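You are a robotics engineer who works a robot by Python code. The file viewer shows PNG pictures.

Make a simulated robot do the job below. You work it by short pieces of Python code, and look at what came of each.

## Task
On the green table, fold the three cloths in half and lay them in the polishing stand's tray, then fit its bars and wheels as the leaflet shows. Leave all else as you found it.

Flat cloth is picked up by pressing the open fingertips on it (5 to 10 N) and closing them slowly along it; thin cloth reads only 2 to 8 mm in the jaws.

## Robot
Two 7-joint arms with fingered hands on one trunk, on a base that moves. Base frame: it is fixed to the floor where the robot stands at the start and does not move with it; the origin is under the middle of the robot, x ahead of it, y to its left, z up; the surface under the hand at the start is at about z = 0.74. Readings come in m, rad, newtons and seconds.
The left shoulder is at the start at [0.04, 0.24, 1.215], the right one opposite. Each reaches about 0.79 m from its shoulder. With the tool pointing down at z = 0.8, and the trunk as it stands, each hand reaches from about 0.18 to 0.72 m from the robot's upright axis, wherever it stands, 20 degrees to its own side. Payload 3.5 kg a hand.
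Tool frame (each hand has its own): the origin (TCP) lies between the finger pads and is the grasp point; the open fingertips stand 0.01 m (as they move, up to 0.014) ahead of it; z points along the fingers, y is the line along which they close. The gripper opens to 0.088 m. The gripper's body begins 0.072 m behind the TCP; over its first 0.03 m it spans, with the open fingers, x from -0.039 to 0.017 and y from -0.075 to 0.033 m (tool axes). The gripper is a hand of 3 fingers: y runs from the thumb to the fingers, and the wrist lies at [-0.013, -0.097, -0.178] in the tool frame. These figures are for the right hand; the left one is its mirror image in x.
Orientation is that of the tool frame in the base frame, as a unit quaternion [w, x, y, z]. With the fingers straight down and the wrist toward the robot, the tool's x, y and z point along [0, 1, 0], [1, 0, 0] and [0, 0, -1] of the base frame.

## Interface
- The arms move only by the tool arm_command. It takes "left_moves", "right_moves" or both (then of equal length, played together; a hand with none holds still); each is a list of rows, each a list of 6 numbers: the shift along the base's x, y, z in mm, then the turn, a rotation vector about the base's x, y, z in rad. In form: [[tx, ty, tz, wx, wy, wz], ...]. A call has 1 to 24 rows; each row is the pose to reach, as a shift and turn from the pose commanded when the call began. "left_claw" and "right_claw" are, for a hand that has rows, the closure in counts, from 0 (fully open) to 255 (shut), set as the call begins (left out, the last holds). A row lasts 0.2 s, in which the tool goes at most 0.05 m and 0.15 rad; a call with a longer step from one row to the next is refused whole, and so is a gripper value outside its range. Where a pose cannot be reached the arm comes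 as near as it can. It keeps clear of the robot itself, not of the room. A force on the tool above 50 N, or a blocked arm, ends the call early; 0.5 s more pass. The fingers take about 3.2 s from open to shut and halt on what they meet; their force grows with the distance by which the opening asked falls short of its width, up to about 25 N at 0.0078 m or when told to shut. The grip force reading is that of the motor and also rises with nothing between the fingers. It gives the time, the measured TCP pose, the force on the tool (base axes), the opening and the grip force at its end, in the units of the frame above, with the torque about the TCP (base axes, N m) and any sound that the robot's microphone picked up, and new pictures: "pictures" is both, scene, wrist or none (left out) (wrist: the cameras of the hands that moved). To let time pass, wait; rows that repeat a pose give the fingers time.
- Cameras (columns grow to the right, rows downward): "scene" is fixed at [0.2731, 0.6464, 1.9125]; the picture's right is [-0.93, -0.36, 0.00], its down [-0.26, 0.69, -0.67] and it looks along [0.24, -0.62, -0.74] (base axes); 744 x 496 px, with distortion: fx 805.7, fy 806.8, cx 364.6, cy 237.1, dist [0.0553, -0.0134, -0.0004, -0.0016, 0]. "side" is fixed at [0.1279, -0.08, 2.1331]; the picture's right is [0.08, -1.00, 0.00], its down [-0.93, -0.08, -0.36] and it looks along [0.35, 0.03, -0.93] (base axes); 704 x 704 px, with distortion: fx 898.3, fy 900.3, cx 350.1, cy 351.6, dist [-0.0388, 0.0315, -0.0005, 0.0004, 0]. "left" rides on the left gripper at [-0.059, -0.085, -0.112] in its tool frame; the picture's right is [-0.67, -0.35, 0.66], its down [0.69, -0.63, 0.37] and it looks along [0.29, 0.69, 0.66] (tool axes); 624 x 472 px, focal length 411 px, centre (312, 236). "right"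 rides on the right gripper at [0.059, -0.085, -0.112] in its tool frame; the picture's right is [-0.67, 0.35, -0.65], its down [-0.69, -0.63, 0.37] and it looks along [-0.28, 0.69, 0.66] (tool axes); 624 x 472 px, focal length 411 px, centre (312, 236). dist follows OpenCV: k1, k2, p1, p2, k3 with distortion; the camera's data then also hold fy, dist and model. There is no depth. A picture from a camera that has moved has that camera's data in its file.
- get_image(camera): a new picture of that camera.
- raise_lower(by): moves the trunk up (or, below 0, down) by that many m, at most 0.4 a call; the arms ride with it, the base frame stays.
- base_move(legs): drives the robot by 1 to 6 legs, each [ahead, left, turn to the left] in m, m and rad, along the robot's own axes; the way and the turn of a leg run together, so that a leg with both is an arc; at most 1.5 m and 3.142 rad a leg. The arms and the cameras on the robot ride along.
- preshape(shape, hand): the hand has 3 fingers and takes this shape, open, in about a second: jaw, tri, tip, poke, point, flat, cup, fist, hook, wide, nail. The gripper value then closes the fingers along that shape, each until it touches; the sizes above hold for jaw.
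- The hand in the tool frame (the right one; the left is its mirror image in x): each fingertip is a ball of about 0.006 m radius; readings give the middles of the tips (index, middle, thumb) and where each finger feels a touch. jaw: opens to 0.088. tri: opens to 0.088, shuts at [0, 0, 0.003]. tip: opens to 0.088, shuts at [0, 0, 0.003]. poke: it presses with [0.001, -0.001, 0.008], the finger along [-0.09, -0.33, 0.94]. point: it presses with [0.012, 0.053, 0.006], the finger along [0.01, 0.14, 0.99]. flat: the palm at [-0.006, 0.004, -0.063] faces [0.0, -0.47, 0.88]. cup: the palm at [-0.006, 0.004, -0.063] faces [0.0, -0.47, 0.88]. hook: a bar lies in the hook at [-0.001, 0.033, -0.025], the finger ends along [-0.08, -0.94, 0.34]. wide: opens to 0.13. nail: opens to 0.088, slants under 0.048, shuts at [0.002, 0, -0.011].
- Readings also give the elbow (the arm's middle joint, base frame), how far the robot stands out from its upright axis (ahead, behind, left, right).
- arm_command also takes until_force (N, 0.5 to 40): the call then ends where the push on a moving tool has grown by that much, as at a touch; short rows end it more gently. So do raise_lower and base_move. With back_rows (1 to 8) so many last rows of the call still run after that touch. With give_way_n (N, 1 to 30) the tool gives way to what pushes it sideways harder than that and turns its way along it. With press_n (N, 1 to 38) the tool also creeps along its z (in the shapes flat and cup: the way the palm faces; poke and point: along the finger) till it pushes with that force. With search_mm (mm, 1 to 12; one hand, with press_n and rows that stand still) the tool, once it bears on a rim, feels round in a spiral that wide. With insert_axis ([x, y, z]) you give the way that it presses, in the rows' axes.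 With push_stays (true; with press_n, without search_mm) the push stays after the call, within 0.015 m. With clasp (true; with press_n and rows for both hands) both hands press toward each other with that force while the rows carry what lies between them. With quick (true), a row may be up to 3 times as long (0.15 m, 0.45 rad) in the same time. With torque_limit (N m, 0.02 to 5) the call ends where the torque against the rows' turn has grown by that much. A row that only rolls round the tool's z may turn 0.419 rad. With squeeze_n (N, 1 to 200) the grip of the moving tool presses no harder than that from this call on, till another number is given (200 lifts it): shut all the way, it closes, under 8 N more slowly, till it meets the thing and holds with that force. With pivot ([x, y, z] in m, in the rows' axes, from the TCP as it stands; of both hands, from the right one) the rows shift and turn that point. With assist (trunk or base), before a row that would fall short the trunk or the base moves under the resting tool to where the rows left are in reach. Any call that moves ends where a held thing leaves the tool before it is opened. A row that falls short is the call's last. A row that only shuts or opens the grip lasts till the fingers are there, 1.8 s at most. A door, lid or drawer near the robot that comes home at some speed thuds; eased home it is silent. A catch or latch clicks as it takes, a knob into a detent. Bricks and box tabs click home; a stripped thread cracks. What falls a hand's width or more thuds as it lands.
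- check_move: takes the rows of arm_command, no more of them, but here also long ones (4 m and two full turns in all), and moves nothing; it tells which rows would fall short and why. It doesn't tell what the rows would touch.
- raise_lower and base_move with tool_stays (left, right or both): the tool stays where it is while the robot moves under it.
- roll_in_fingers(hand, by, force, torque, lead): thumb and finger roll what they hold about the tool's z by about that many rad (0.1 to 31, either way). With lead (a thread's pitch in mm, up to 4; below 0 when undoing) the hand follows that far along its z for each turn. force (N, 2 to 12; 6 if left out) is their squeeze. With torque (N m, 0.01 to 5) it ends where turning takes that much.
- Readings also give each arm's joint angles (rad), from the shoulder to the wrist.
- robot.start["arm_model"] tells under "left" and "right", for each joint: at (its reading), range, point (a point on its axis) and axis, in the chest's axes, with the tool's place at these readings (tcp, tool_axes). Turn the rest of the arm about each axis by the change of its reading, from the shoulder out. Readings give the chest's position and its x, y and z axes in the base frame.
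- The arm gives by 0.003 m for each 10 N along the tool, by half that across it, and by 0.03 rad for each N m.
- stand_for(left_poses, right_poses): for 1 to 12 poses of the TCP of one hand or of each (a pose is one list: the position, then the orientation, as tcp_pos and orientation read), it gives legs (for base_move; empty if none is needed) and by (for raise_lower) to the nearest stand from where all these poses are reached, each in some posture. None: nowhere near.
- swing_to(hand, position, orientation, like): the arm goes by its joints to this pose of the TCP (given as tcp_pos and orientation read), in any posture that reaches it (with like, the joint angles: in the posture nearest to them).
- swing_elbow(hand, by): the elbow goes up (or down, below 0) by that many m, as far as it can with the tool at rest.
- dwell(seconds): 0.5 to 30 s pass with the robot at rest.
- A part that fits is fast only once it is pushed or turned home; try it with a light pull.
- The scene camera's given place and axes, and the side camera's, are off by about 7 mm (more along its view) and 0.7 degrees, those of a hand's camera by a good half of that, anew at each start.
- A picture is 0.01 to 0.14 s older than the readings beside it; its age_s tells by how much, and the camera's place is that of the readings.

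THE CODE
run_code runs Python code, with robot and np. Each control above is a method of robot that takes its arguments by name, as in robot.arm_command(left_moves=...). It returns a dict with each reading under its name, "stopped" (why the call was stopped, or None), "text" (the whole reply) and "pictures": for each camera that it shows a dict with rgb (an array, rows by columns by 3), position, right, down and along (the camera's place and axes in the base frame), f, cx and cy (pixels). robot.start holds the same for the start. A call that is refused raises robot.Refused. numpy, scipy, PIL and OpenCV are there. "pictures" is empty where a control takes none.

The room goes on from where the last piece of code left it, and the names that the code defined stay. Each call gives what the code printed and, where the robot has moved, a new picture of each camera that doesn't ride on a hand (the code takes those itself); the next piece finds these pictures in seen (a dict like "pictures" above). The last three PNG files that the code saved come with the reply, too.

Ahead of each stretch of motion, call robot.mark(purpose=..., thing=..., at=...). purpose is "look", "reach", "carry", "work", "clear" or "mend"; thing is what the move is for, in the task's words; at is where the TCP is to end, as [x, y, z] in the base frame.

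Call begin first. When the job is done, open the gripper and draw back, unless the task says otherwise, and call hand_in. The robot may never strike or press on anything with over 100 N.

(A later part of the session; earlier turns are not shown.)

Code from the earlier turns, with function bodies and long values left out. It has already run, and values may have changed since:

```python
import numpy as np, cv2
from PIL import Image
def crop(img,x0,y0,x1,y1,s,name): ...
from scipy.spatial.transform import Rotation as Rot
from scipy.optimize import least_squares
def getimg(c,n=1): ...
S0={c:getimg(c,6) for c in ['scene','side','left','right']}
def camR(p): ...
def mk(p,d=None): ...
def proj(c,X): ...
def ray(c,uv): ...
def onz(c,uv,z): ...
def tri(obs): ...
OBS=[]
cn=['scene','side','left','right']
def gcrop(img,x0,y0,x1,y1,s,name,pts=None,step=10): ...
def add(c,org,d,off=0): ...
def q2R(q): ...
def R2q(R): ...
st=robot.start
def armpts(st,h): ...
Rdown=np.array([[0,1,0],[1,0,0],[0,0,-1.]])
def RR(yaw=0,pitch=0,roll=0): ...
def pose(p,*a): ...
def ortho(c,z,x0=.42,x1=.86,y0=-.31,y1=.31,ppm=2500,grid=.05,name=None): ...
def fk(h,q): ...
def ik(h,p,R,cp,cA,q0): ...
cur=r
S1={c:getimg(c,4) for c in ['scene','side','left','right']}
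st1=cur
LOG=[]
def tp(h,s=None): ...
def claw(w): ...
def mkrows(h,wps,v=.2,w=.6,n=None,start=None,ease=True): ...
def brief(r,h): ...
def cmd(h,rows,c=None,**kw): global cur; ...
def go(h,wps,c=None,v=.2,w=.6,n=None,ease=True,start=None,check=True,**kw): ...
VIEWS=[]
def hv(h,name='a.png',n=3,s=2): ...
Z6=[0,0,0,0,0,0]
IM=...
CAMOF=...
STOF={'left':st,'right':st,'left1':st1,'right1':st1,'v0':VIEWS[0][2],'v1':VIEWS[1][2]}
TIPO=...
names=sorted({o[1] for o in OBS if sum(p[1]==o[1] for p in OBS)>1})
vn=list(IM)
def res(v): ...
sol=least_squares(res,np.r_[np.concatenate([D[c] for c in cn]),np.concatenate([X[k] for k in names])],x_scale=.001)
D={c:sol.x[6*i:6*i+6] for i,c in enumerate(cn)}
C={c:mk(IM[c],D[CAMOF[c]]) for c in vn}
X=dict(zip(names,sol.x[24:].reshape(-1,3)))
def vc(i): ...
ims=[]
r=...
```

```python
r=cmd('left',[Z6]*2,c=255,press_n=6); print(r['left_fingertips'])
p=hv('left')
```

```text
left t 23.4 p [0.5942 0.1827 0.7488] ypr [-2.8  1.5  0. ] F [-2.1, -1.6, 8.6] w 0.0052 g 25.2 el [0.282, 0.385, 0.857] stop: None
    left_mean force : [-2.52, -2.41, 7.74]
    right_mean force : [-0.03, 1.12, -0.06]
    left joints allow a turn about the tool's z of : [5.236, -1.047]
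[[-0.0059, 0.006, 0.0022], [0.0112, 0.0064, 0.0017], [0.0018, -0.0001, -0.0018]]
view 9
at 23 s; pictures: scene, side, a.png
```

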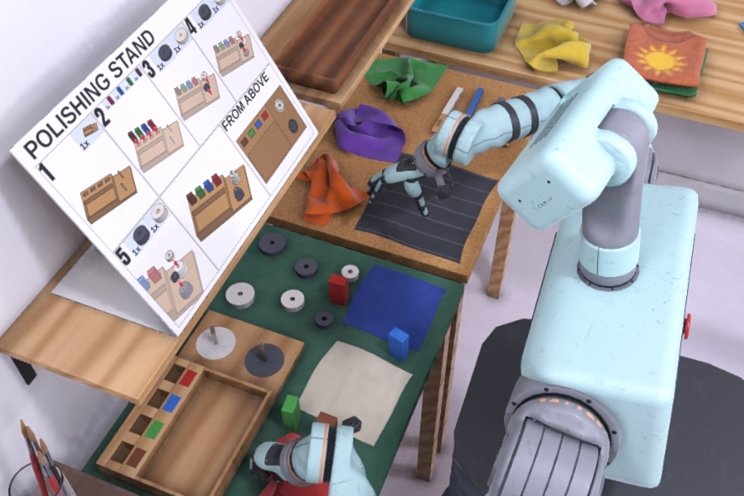

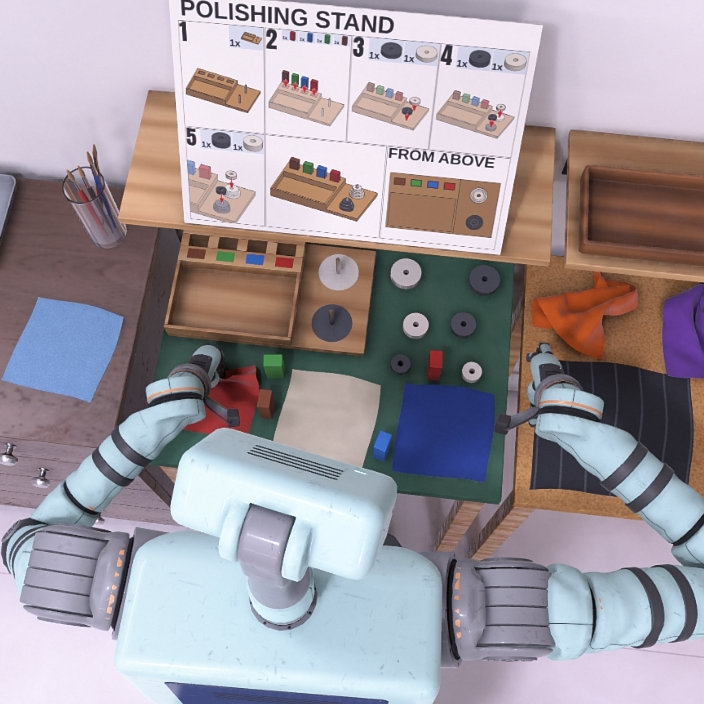

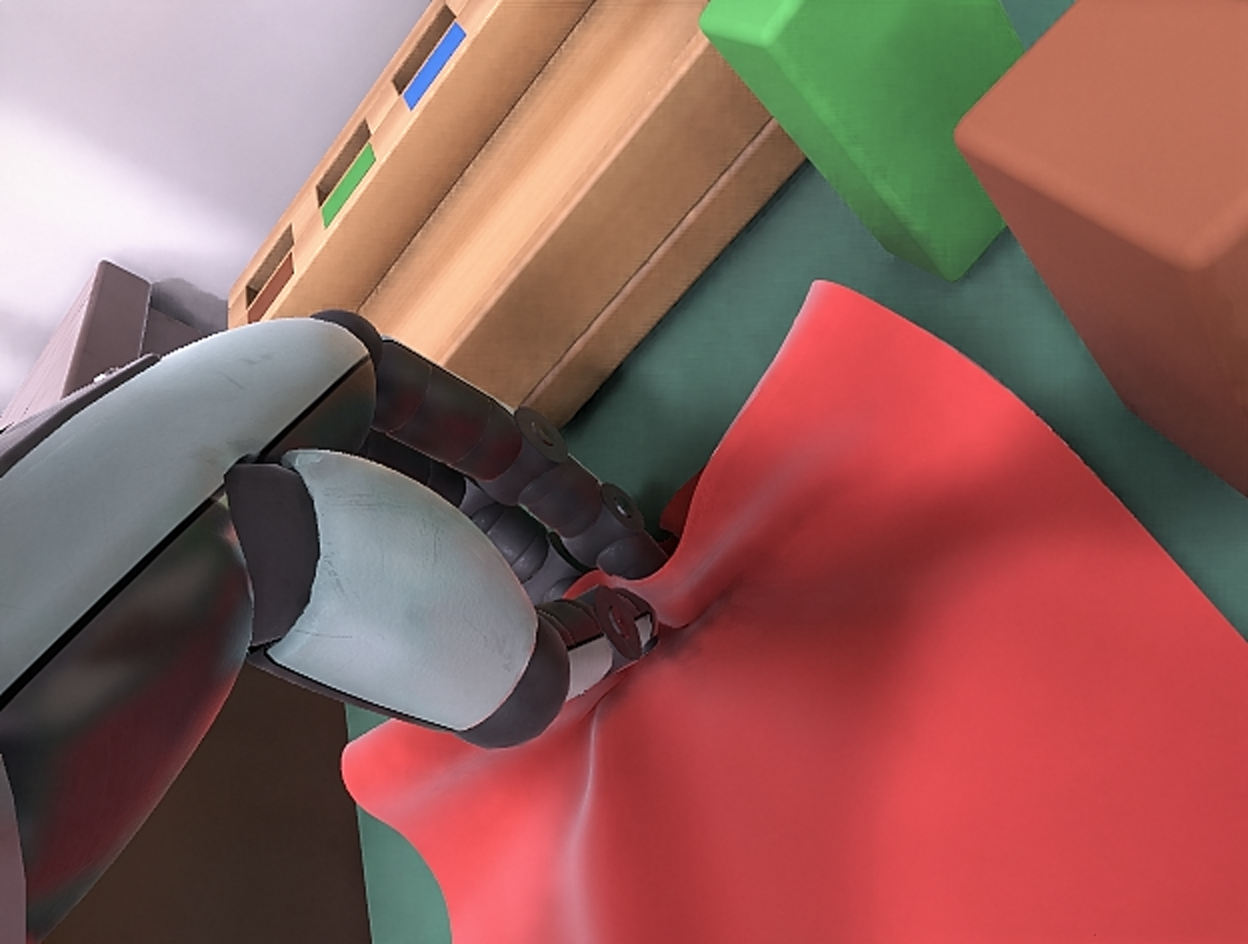

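```python
robot.mark(purpose='mend',thing='red cloth',at=[.594,.183,.785])
r=cmd('left',[[0,0,3,0,0,0],[0,0,5,0,0,0],[0,0,7,0,0,0],[0,0,9,0,0,0],[0,0,12,0,0,0],[0,0,17,0,0,0],[-1,0,24,0,0,0],[-3,0,31,0,0,0],[-6,0,36,0,0,0]],c=claw(.055))
p=hv('left')
def fx(c,n=3): return mk(getimg(c,n),D[c])
a=ortho(fx('side'),.743,x0=.44,x1=.68,y0=.06,y1=.30,ppm=2100,grid=.02);b=ortho(fx('scene'),.743,x0=.44,x1=.68,y0=.06,y1=.30,ppm=2100,grid=.02);c=ortho(vc(-1),.743,x0=.44,x1=.68,y0=.06,y1=.30,ppm=2100,grid=.02)
Image.fromarray(np.hstack([a,b,c])).save('b.png')
```

```text
left t 25.9 p [0.5879 0.183  0.7809] ypr [-2.8  1.3 -0.1] F [1.4, 0.0, -2.6] w 0.0548 g 0.1 el [0.287, 0.382, 0.856] stop: None
    left joints allow a turn about the tool's z of : [5.236, -1.047]
view 10
at 26 s; pictures: scene, side, a.png, b.png
```

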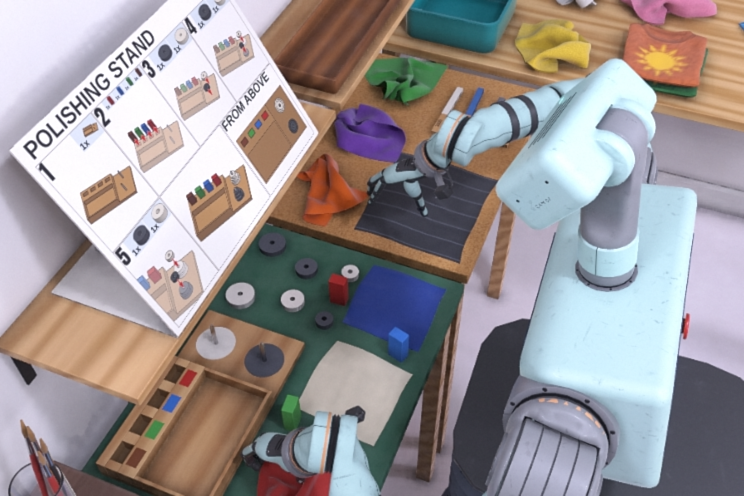

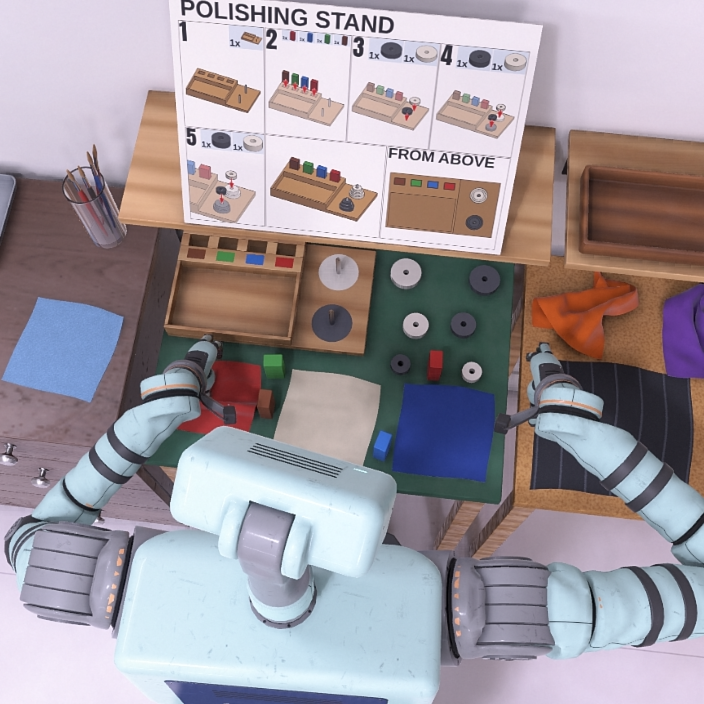

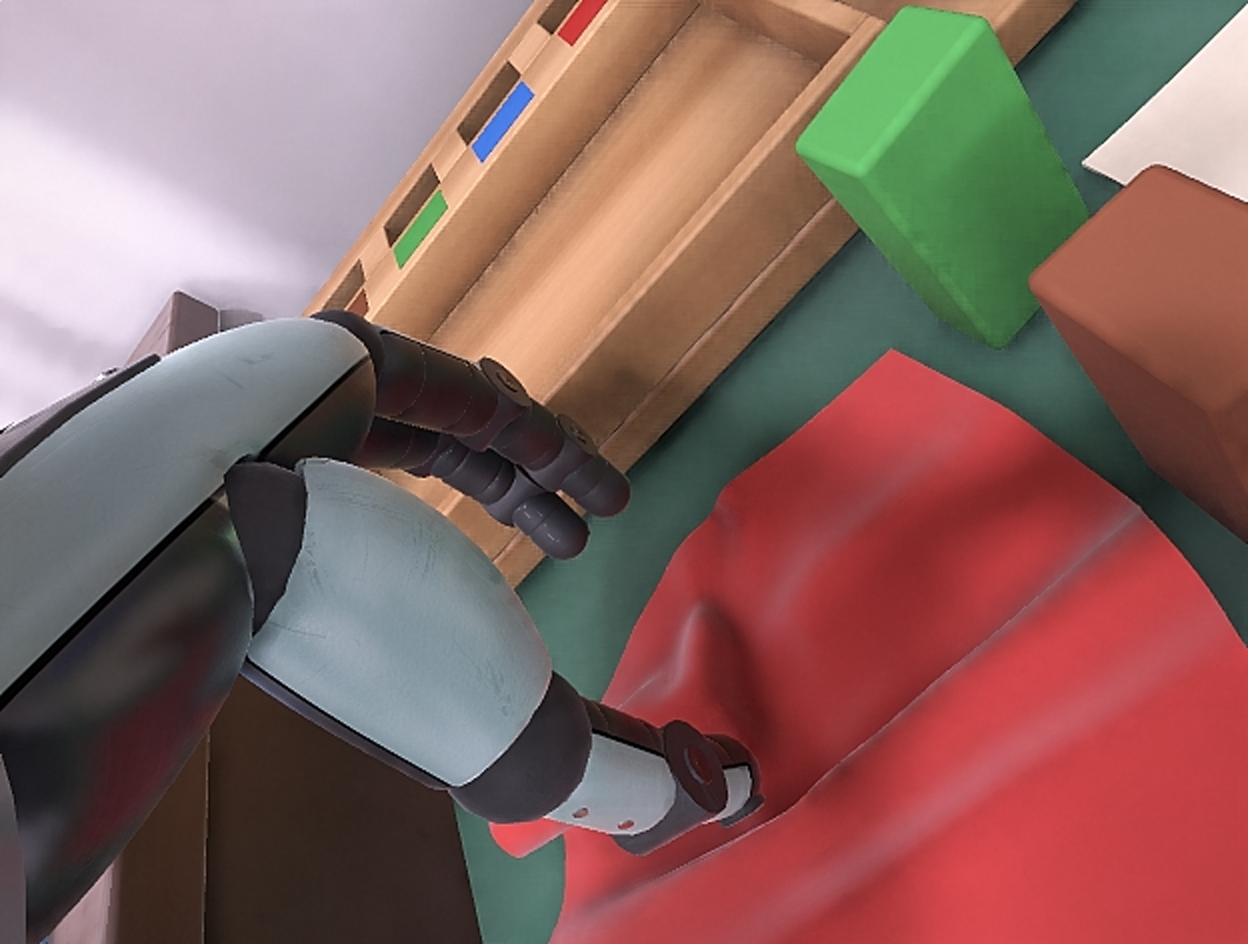

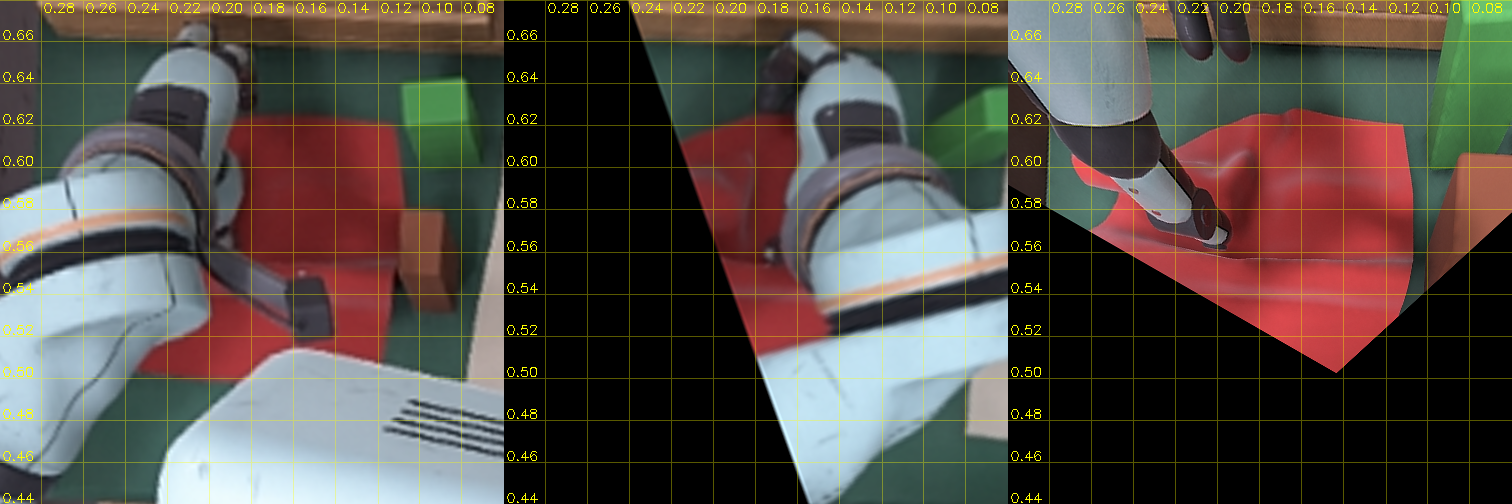

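```python
def rel(h,p,R,start=None):
    p0,R0=start or tp(h); return list(np.round(np.r_[(np.array(p)-p0)*1000,Rot.from_matrix(R@R0.T).as_rotvec()],4))
def chk2(LP,RP):
    return robot.check_move(left_moves=[rel('left',*a) for a in LP],right_moves=[rel('right',*a) for a in RP])['text']
for sep,yl,yr in [(.11,-15,15),(.11,-20,20),(.11,-25,25),(.10,-25,25),(.09,-25,25),(.09,-30,30),(.08,-30,30),(.1,-30,15)]:
    yc=.187
    LP=[((.56,yc+sep/2,.85),RR(yl)),((.56,yc+sep/2,.85),RR(yl)),((.56,yc+sep/2,.752),RR(yl))]
    RP=[((.55,-.05,.88),RR(yr)),((.56,yc-sep/2,.85),RR(yr)),((.56,yc-sep/2,.752),RR(yr))]
    print(sep,yl,yr,chk2(LP,RP).split('\nleft fingertips')[0][:400])
```

```text
0.11 -15 15 every row is in reach
0.11 -20 20 every row is in reach
0.11 -25 25 every row is in reach
0.1 -25 25 every row is in reach
0.09 -25 25 every row is in reach
0.09 -30 30 every row is in reach
0.08 -30 30 every row is in reach
0.1 -30 15 every row is in reach
at 26 s; pictures: scene, side
```

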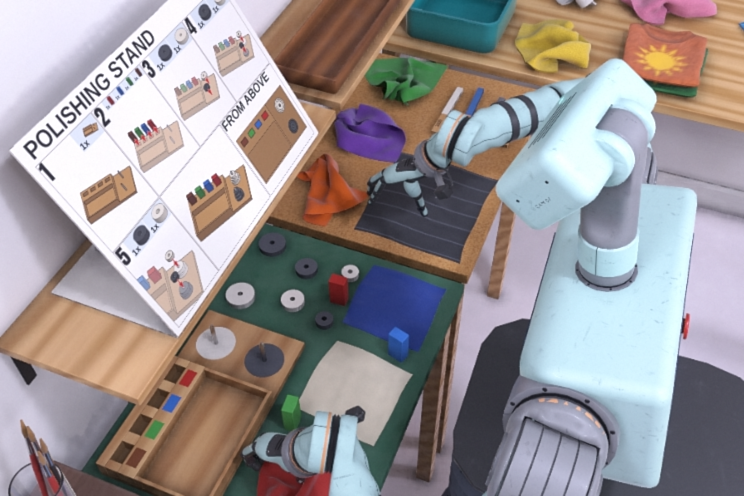

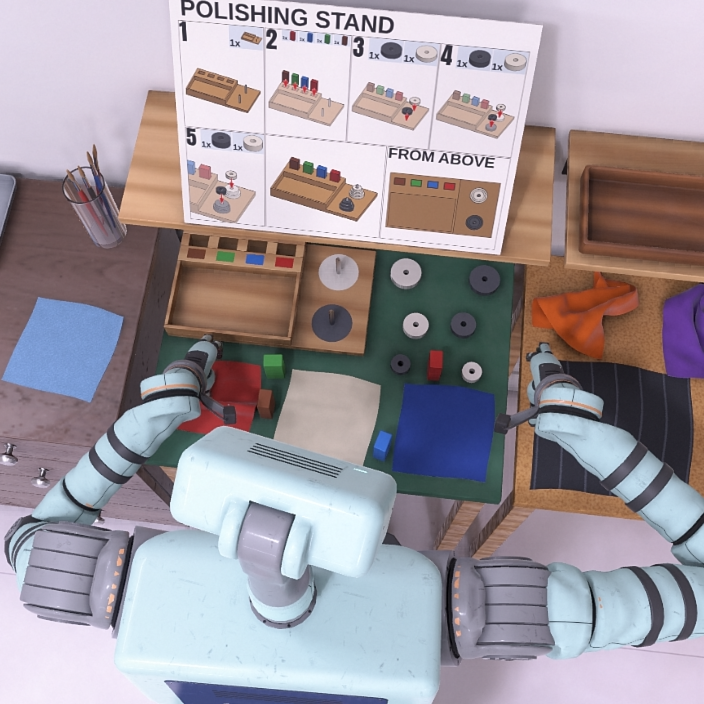

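```python
for sep,yl,yr in [(.11,0,0),(.13,0,0),(.15,0,0),(.09,-15,15),(.07,-20,20),(.05,-25,25),(.02,0,0)]:
    yc=.187
    LP=[((.56,yc+sep/2,.85),RR(yl)),((.56,yc+sep/2,.85),RR(yl)),((.56,yc+sep/2,.752),RR(yl))]
    RP=[((.55,-.05,.88),RR(yr)),((.56,yc-sep/2,.85),RR(yr)),((.56,yc-sep/2,.752),RR(yr))]
    print(sep,yl,yr,chk2(LP,RP).split('\nleft fingertips')[0][:400])
t,R=tp('right',st)
def toolgrid(t,R,sg=1):
    return t+np.array([[sg*.059,-.085,-.112],[sg*.079,-.085,-.112],[sg*.059,-.105,-.112],[sg*.059,-.085,-.132],[0,-.03,-.06],[0,-.05,0]])@R.T
a=gcrop(S0['scene']['rgb'],440,100,600,220,5,None,pts=proj(C['scene'],toolgrid(t,R)))
b=gcrop(S0['side']['rgb'],480,440,630,560,5,None,pts=proj(C['side'],toolgrid(t,R)))
Image.fromarray(np.hstack([a,b])).save('a.png')
```

```text
0.11 0 0 every row is in reach
0.13 0 0 every row is in reach
0.15 0 0 every row is in reach
0.09 -15 15 every row is in reach
0.07 -20 20 every row is in reach
0.05 -25 25 every row is in reach
0.02 0 0 left hand would fall short: row 3 (row 3: the arm would meet the other arm; short by 0.098 m and 0.0 rad; another posture of the arm reaches the last pose; with assist the robot looks for a place from which the rows are in reach)
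right hand would fall short: row 2, 3 (row 2: the arm would meet the other arm; short by 0.069 m and 0.0 rad; no clear posture reaches the last pose from here; it does wi
at 26 s; pictures: scene, side, a.png
```

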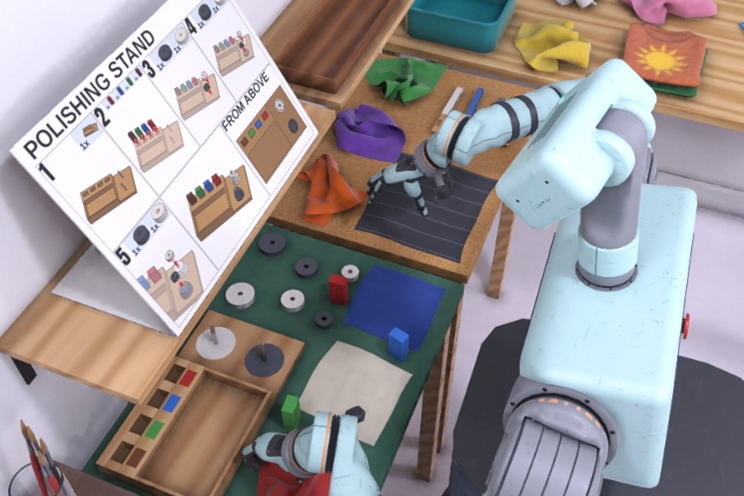

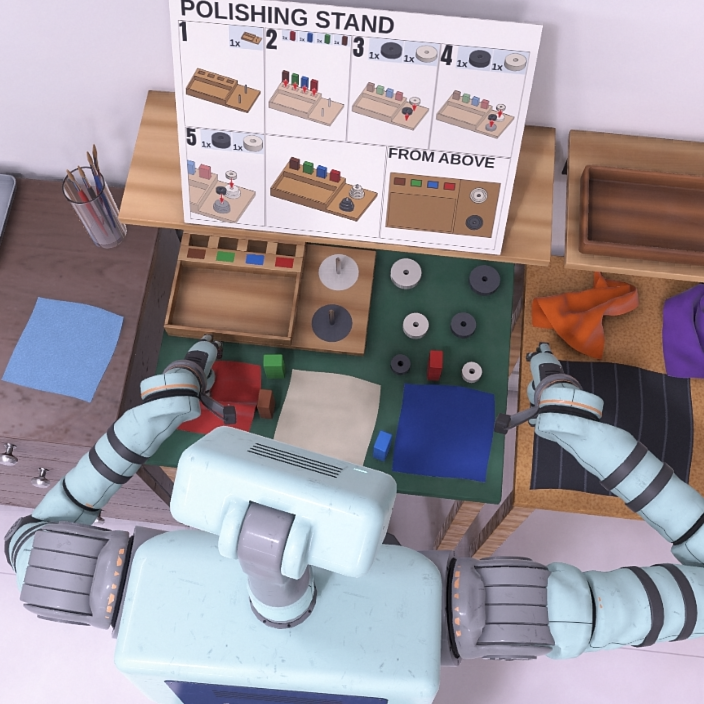

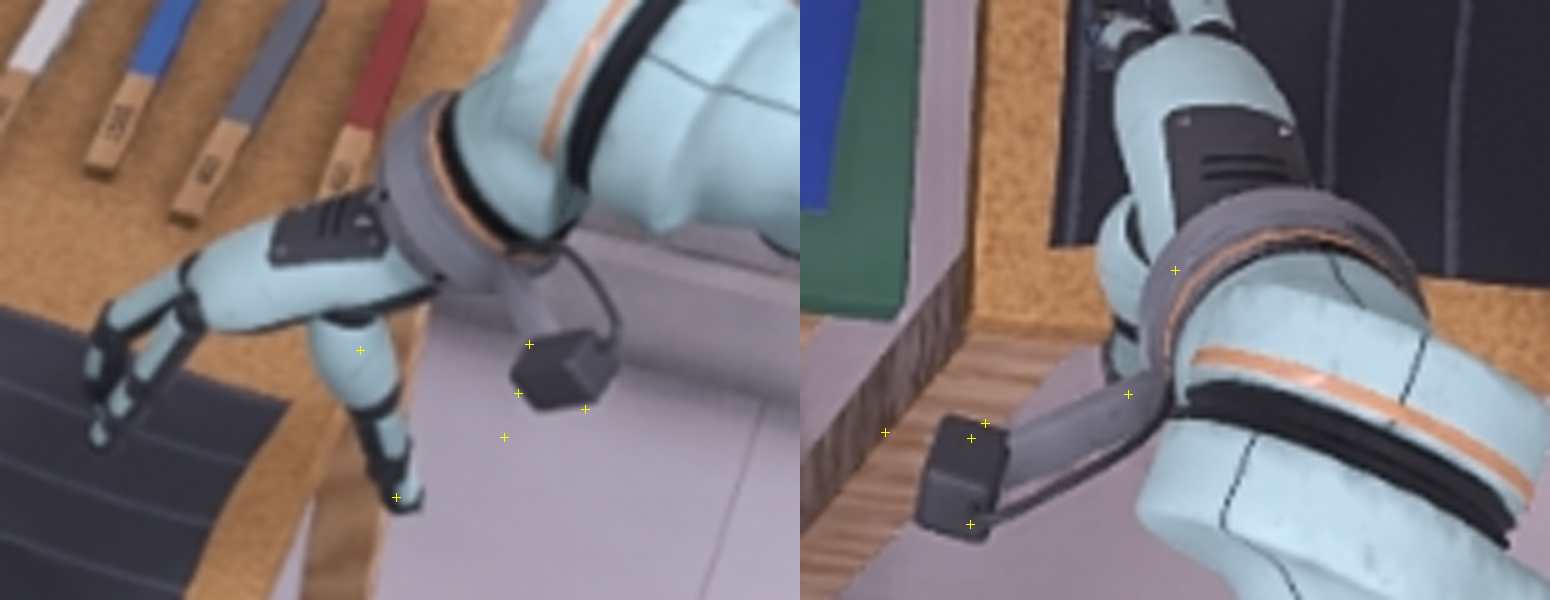

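```python
def cmd2(lr,rr,cl=None,cr=None,**kw):
    global cur
    a=dict(left_moves=np.round(np.array(lr,float),4).tolist(),right_moves=np.round(np.array(rr,float),4).tolist())
    if cl is not None: a['left_claw']=int(cl)
    if cr is not None: a['right_claw']=int(cr)
    r=robot.arm_command(**a,**kw); cur=r; LOG.append({k:v for k,v in r.items() if k!='pictures'}); brief(r,'left');brief(r,'right'); return r
def brief(r,h):
    p,R=tp(h,r); e=Rot.from_matrix(R@Rdown.T).as_euler('ZYX',degrees=True)
    print(h,'t',r['time'],'p',p,'ypr',np.round([e[0],-e[1],e[2]],1),'F',r[h+'_force'],'w',r[h+'_width'],'g',r[h+'_grip_force'],'el',r[h+'_elbow'],'stop:',r['stopped'])
    for k in r:
        if k not in robot.start and k!='pictures' and 'joints allow' not in k and 'stopped in' not in k and not k.startswith('left' if h=='right' else 'right'): print('   ',k,':',r[k])
def go2(LW,RW,cl=None,cr=None,v=.2,w=.6,n=None,ease=True,dry=False,**kw):
    n=max(len(mkrows('left',LW,v,w,n,None,ease)),len(mkrows('right',RW,v,w,n,None,ease)))
    lr=mkrows('left',LW,v,w,n,None,ease); rr=mkrows('right',RW,v,w,n,None,ease); assert len(lr)==len(rr)<=24
    t=robot.check_move(left_moves=np.round(lr,4).tolist(),right_moves=np.round(rr,4).tolist())['text']
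    if dry: print(n,t); return lr,rr
    if 'every row is in reach' not in t: print('CHECK:',t); raise RuntimeError('check')
    return cmd2(lr,rr,cl,cr,**kw)
robot.mark(purpose='mend',thing='red cloth',at=[.515,.237,.81])
r=go2([((.56,.21,.80),RR(-10,1)),((.515,.237,.81),RR(-21,1))],[((.53,-.1,.875),RR(10,1)),((.515,.10,.85),RR(19,1)),((.515,.137,.81),RR(19,1))],cl=claw(.02),cr=claw(.02),v=.22)
pl=hv('left',None); pr=hv('right',None)
Image.fromarray(np.hstack([pl['rgb'],pr['rgb']])).save('a.png')
def omulti(cams,z,x0,x1,y0,y1,name='b.png',grid=.02):
    ppm=int(min(1550/len(cams)/(y1-y0),900/(x1-x0)))
    Image.fromarray(np.hstack([ortho(c,z,x0=x0,x1=x1,y0=y0,y1=y1,ppm=ppm,grid=grid) for c in cams])).save(name)
omulti([vc(-2),vc(-1)],.743,.46,.66,.08,.30)
```

```text
CHECK: right hand would fall short: row 4, 5, 6, 7 (row 4: joint 4 at its end (1 is at the shoulder); short by 0.036 m and 0.035 rad; another posture of the arm reaches the last pose; with assist the robot looks for a place from which the rows are in reach)
left fingertips at the last pose, as now bent (base frame): [[0.544, 0.22, 0.807], [0.549, 0.233, 0.807], [0.483, 0.249, 0.806]]
right fingertips at the last pose, as now bent (base frame): [[0.559, 0.158, 0.81], [0.564, 0.145, 0.81], [0.467, 0.121, 0.81]]
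Traceback (most recent call last):
  File "code25", line 21, in <module>
    r=go2([((.56,.21,.80),RR(-10,1)),((.515,.237,.81),RR(-21,1))],[((.53,-.1,.875),RR(10,1)),((.515,.10,.85),RR(19,1)),((.515,.137,.81),RR(19,1))],cl=claw(.02),cr=claw(.02),v=.22)
  File "code25", line 18, in go2
    if 'every row is in reach' not in t: print('CHECK:',t); raise RuntimeError('check')
                                                            ^^^^^^^^^^^^^^^^^^^^^^^^^^^
RuntimeError: check
at 26 s; pictures: scene, side
```

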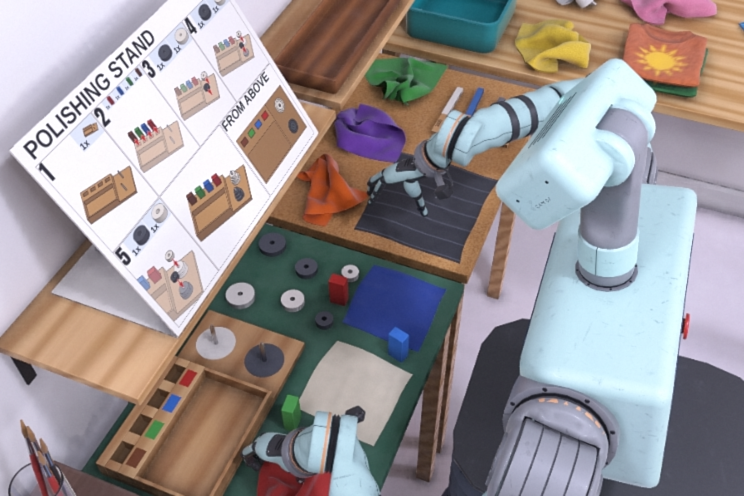

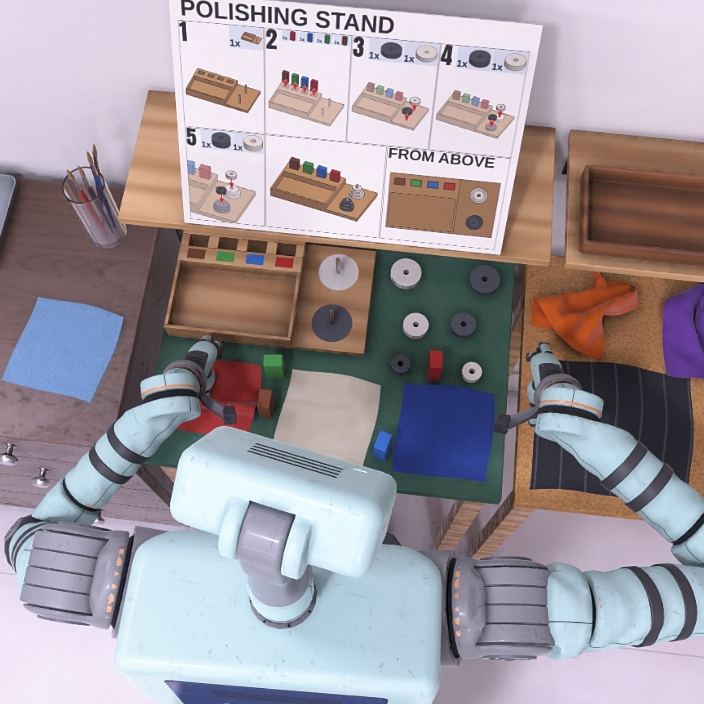

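```python
r=go2([((.56,.21,.80),RR(-10,1)),((.515,.237,.81),RR(-21,1))],[((.585,-.2,.872),RR(5,1)),((.56,-.03,.865),RR(12,1)),((.518,.11,.845),RR(19,1)),((.515,.137,.81),RR(19,1))],cl=claw(.02),cr=claw(.02),v=.22)
pl=hv('left',None); pr=hv('right',None)
Image.fromarray(np.hstack([pl['rgb'],pr['rgb']])).save('a.png')
def omulti(cams,z,x0,x1,y0,y1,name='b.png',grid=.02):
    ppm=int(min(1550/len(cams)/(y1-y0),900/(x1-x0)))
    Image.fromarray(np.hstack([ortho(c,z,x0=x0,x1=x1,y0=y0,y1=y1,ppm=ppm,grid=grid) for c in cams])).save(name)
omulti([vc(-2),vc(-1)],.743,.46,.66,.08,.30)
```

```text
left t 29.6 p [0.5155 0.2375 0.8096] ypr [-21.2   0.8  -0.3] F [1.5, -2.1, -0.7] w 0.0212 g 0.0 el [0.215, 0.4679, 0.918] stop: None
right t 29.6 p [0.5143 0.1379 0.8111] ypr [19.   0.8  0. ] F [-0.3, -0.3, -0.1] w 0.0197 g 0.0 el [0.467, -0.185, 0.93] stop: None
view 11
view 12
at 30 s; pictures: scene, side, a.png, b.png
```

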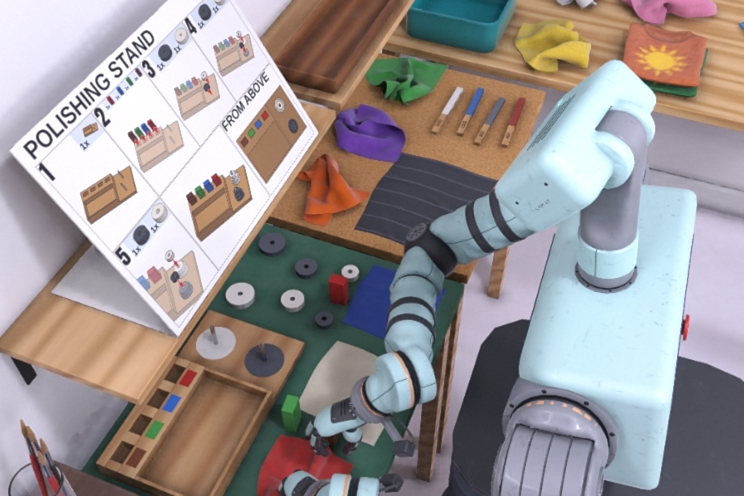

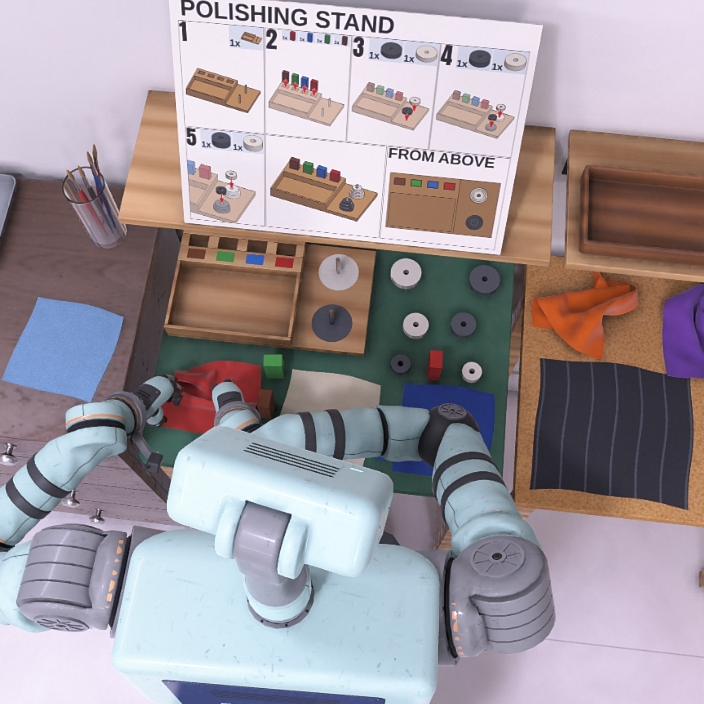

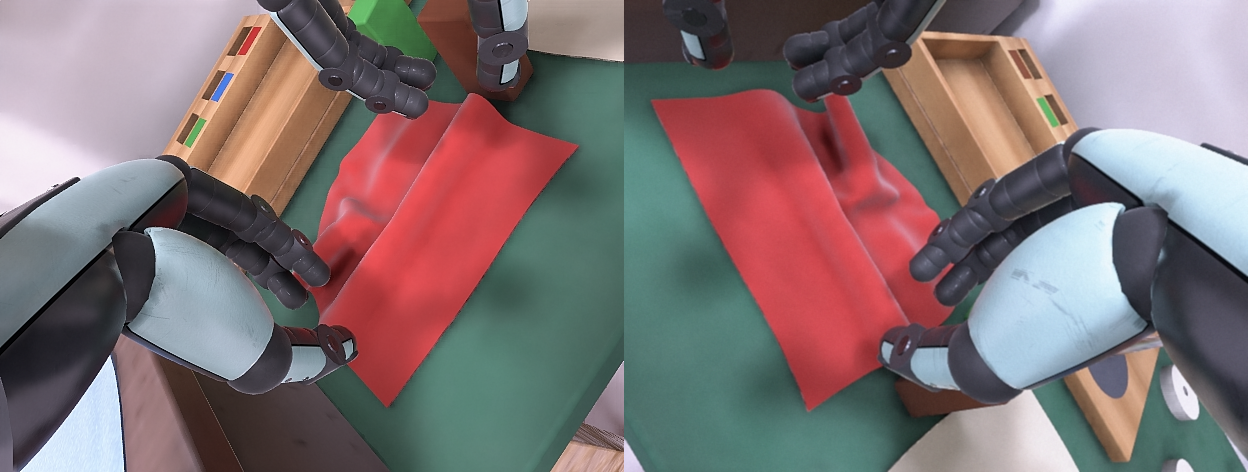

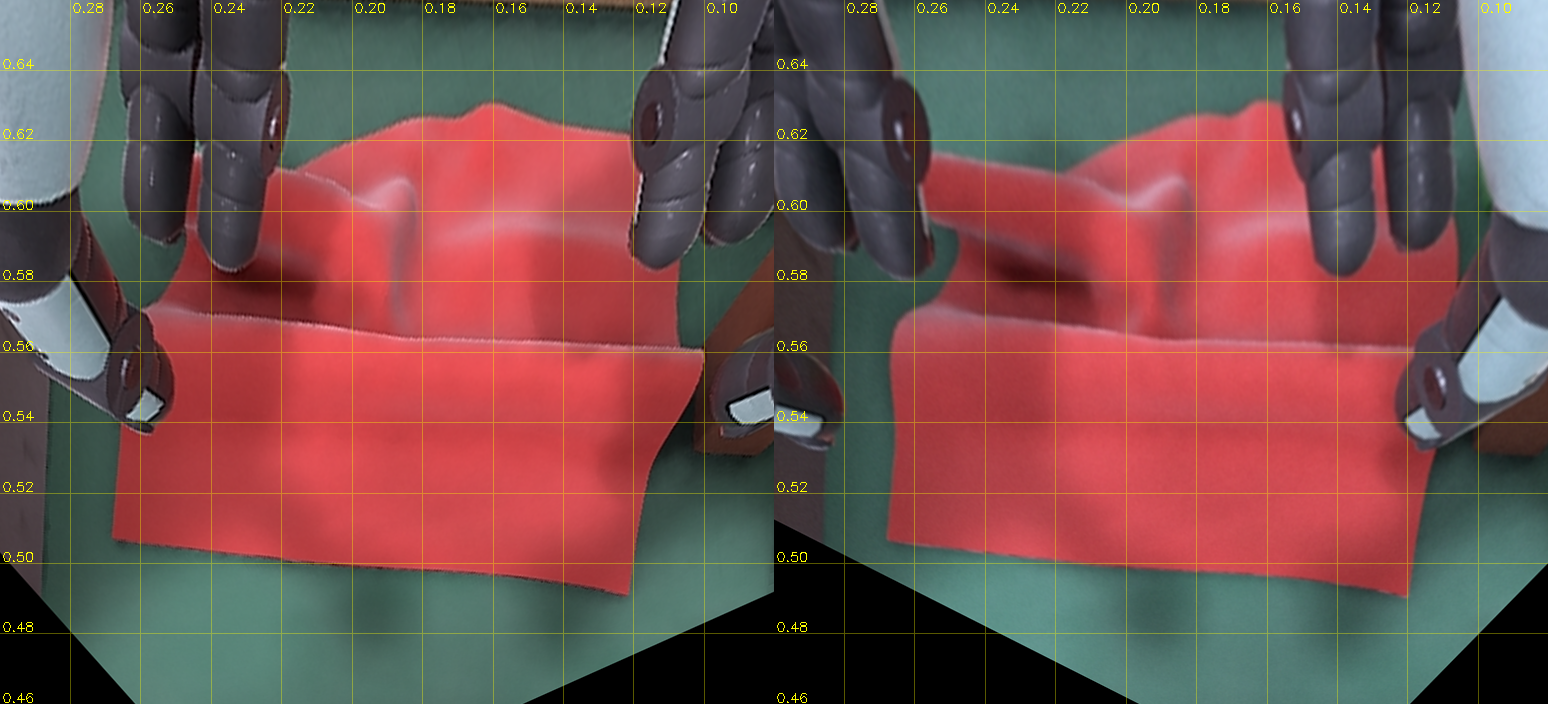

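```python
robot.mark(purpose='mend',thing='red cloth',at=[.474,.24,.75])
r=go2([((.524,.243,.7525),RR(-21,1))],[((.514,.143,.7525),RR(19,1))],v=.08)
u=[0,0,0,.08,.22,.38,.54,.7,.85,.96,1]
r=cmd2([[-50*a,-2*a,0,0,0,0] for a in u],[[-40*a,-2*a,0,0,0,0] for a in u],press_n=4)
pl=hv('left',None); pr=hv('right',None)
Image.fromarray(np.hstack([pl['rgb'],pr['rgb']])).save('a.png')
omulti([vc(-2),vc(-1)],.743,.44,.64,.08,.30)
```

```text
left t 31.0 p [0.523  0.2425 0.7528] ypr [-21.2   1.1   0.1] F [0.7, 0.8, -1.4] w 0.0212 g 0.1 el [0.197, 0.451, 0.902] stop: None
right t 31.0 p [0.5138 0.1428 0.7531] ypr [19.   1.1 -0.1] F [-0.6, 0.2, 1.5] w 0.0197 g 0.1 el [0.461, -0.187, 0.923] stop: None
left t 33.7 p [0.4739 0.2403 0.7503] ypr [-21.2   1.1   0.2] F [4.2, 1.9, 8.1] w 0.0203 g 0.0 el [0.148, 0.451, 0.913] stop: None
    left_touch : [None, None, [-0.0014, -0.0195, 0.0093]]
right t 33.7 p [0.4741 0.1404 0.7505] ypr [19.   1.3 -0.1] F [4.0, 0.7, 6.4] w 0.0197 g 0.0 el [0.44, -0.185, 0.902] stop: None
    right_touch : [None, None, [0.0034, -0.0201, 0.0105]]
view 13
view 14
at 34 s; pictures: scene, side, a.png, b.png
```

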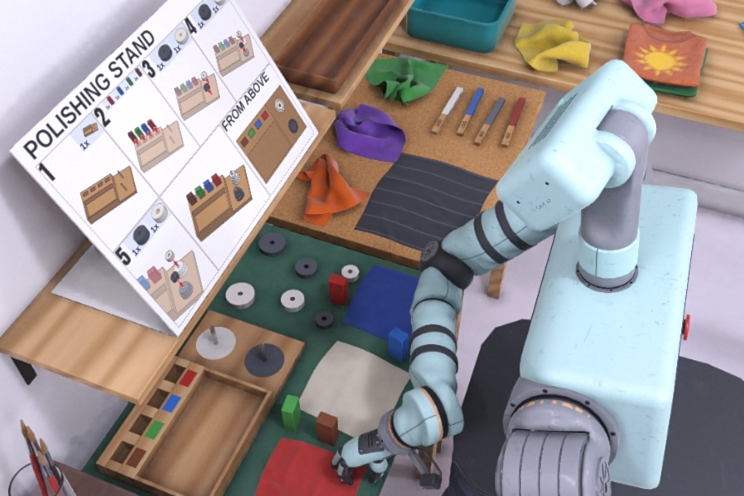

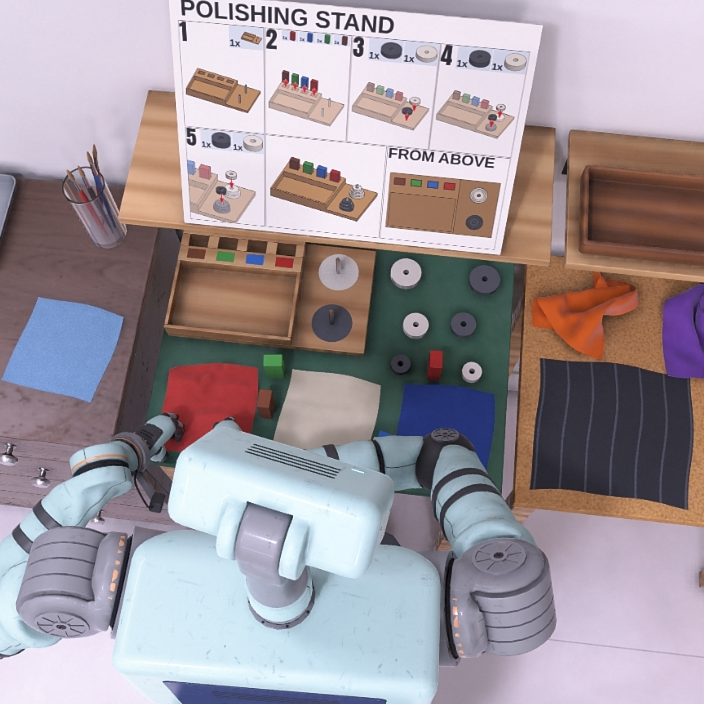

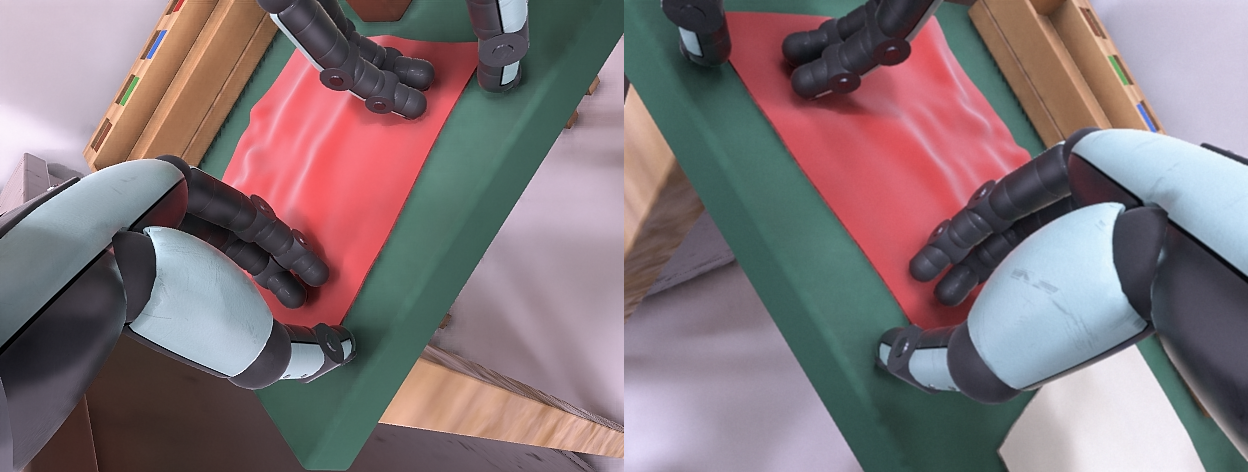

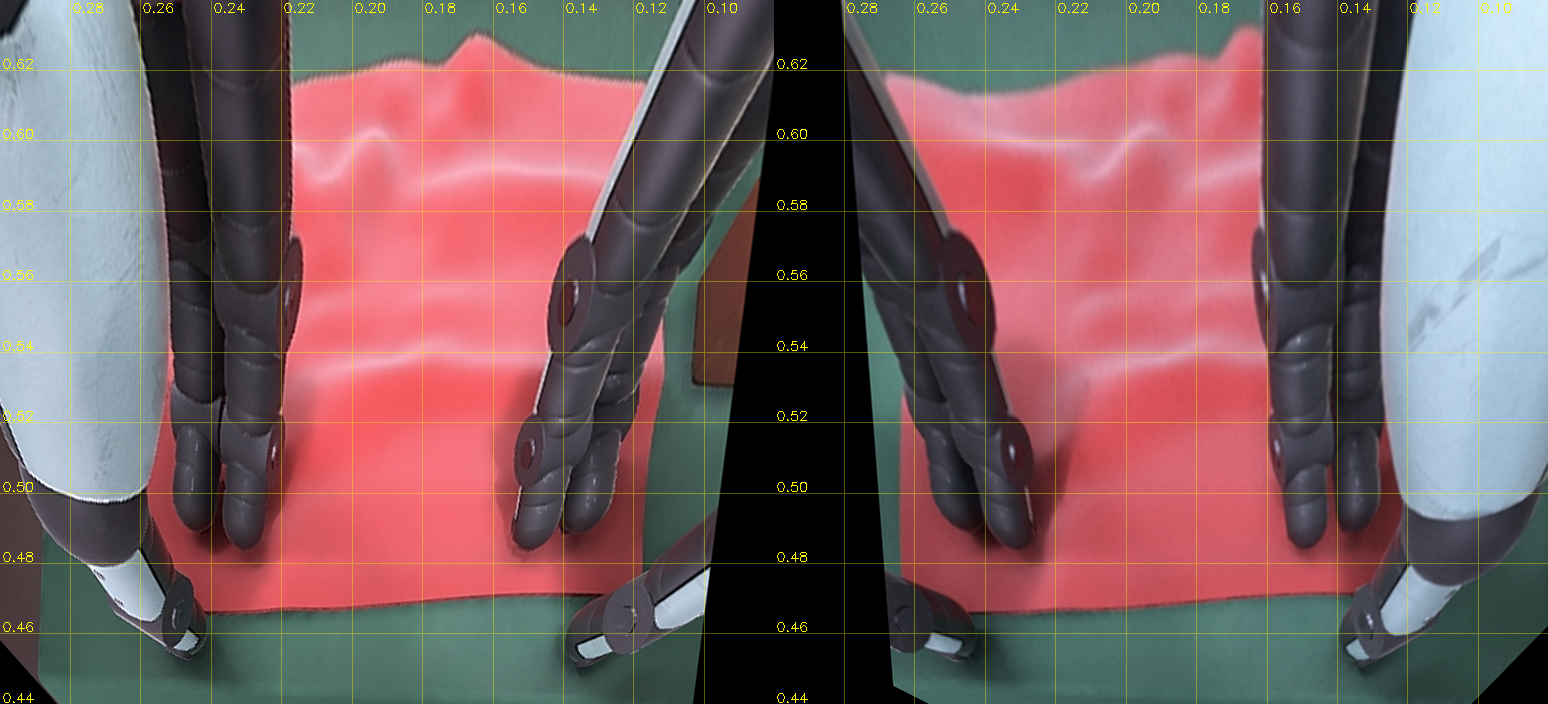

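```python
robot.mark(purpose='reach',thing='red cloth',at=[.540,.241,.751])
r=go2([((.476,.2403,.768),RR(-20,.7)),((.53,.241,.772),RR(-20,.7)),((.540,.241,.760),RR(-20,.7))],[((.476,.1404,.768),RR(20,.7)),((.535,.141,.772),RR(20,.7)),((.5445,.141,.760),RR(20,.7))],cl=claw(.058),cr=claw(.058),n=9)
print(r['left_fingertips'],r['right_fingertips'])
def look2(z=.743,box=(.44,.64,.08,.30)):
    pl=hv('left',None,2); pr=hv('right',None,2)
    Image.fromarray(np.hstack([pl['rgb'],pr['rgb']])).save('a.png')
    if box: omulti([vc(-2),vc(-1),fx('side')],z,*box)
look2()
```

```text
left t 36.1 p [0.5398 0.2413 0.7573] ypr [-20.    0.6   0.1] F [0.4, 0.2, -3.5] w 0.0586 g 0.1 el [0.216, 0.449, 0.898] stop: None
right t 36.1 p [0.5441 0.1411 0.7583] ypr [20.   0.6 -0.1] F [-1.2, 0.4, -0.4] w 0.0565 g 0.0 el [0.468, -0.192, 0.93] stop: None
[[-0.0056, 0.0352, 0.0044], [0.0093, 0.0344, 0.0024], [0.0004, -0.0359, 0.003]] [[0.0052, 0.0354, 0.0032], [-0.0095, 0.035, 0.0026], [-0.0001, -0.0347, 0.0019]]
view 15
view 16
at 36 s; pictures: scene, side, a.png, b.png
```

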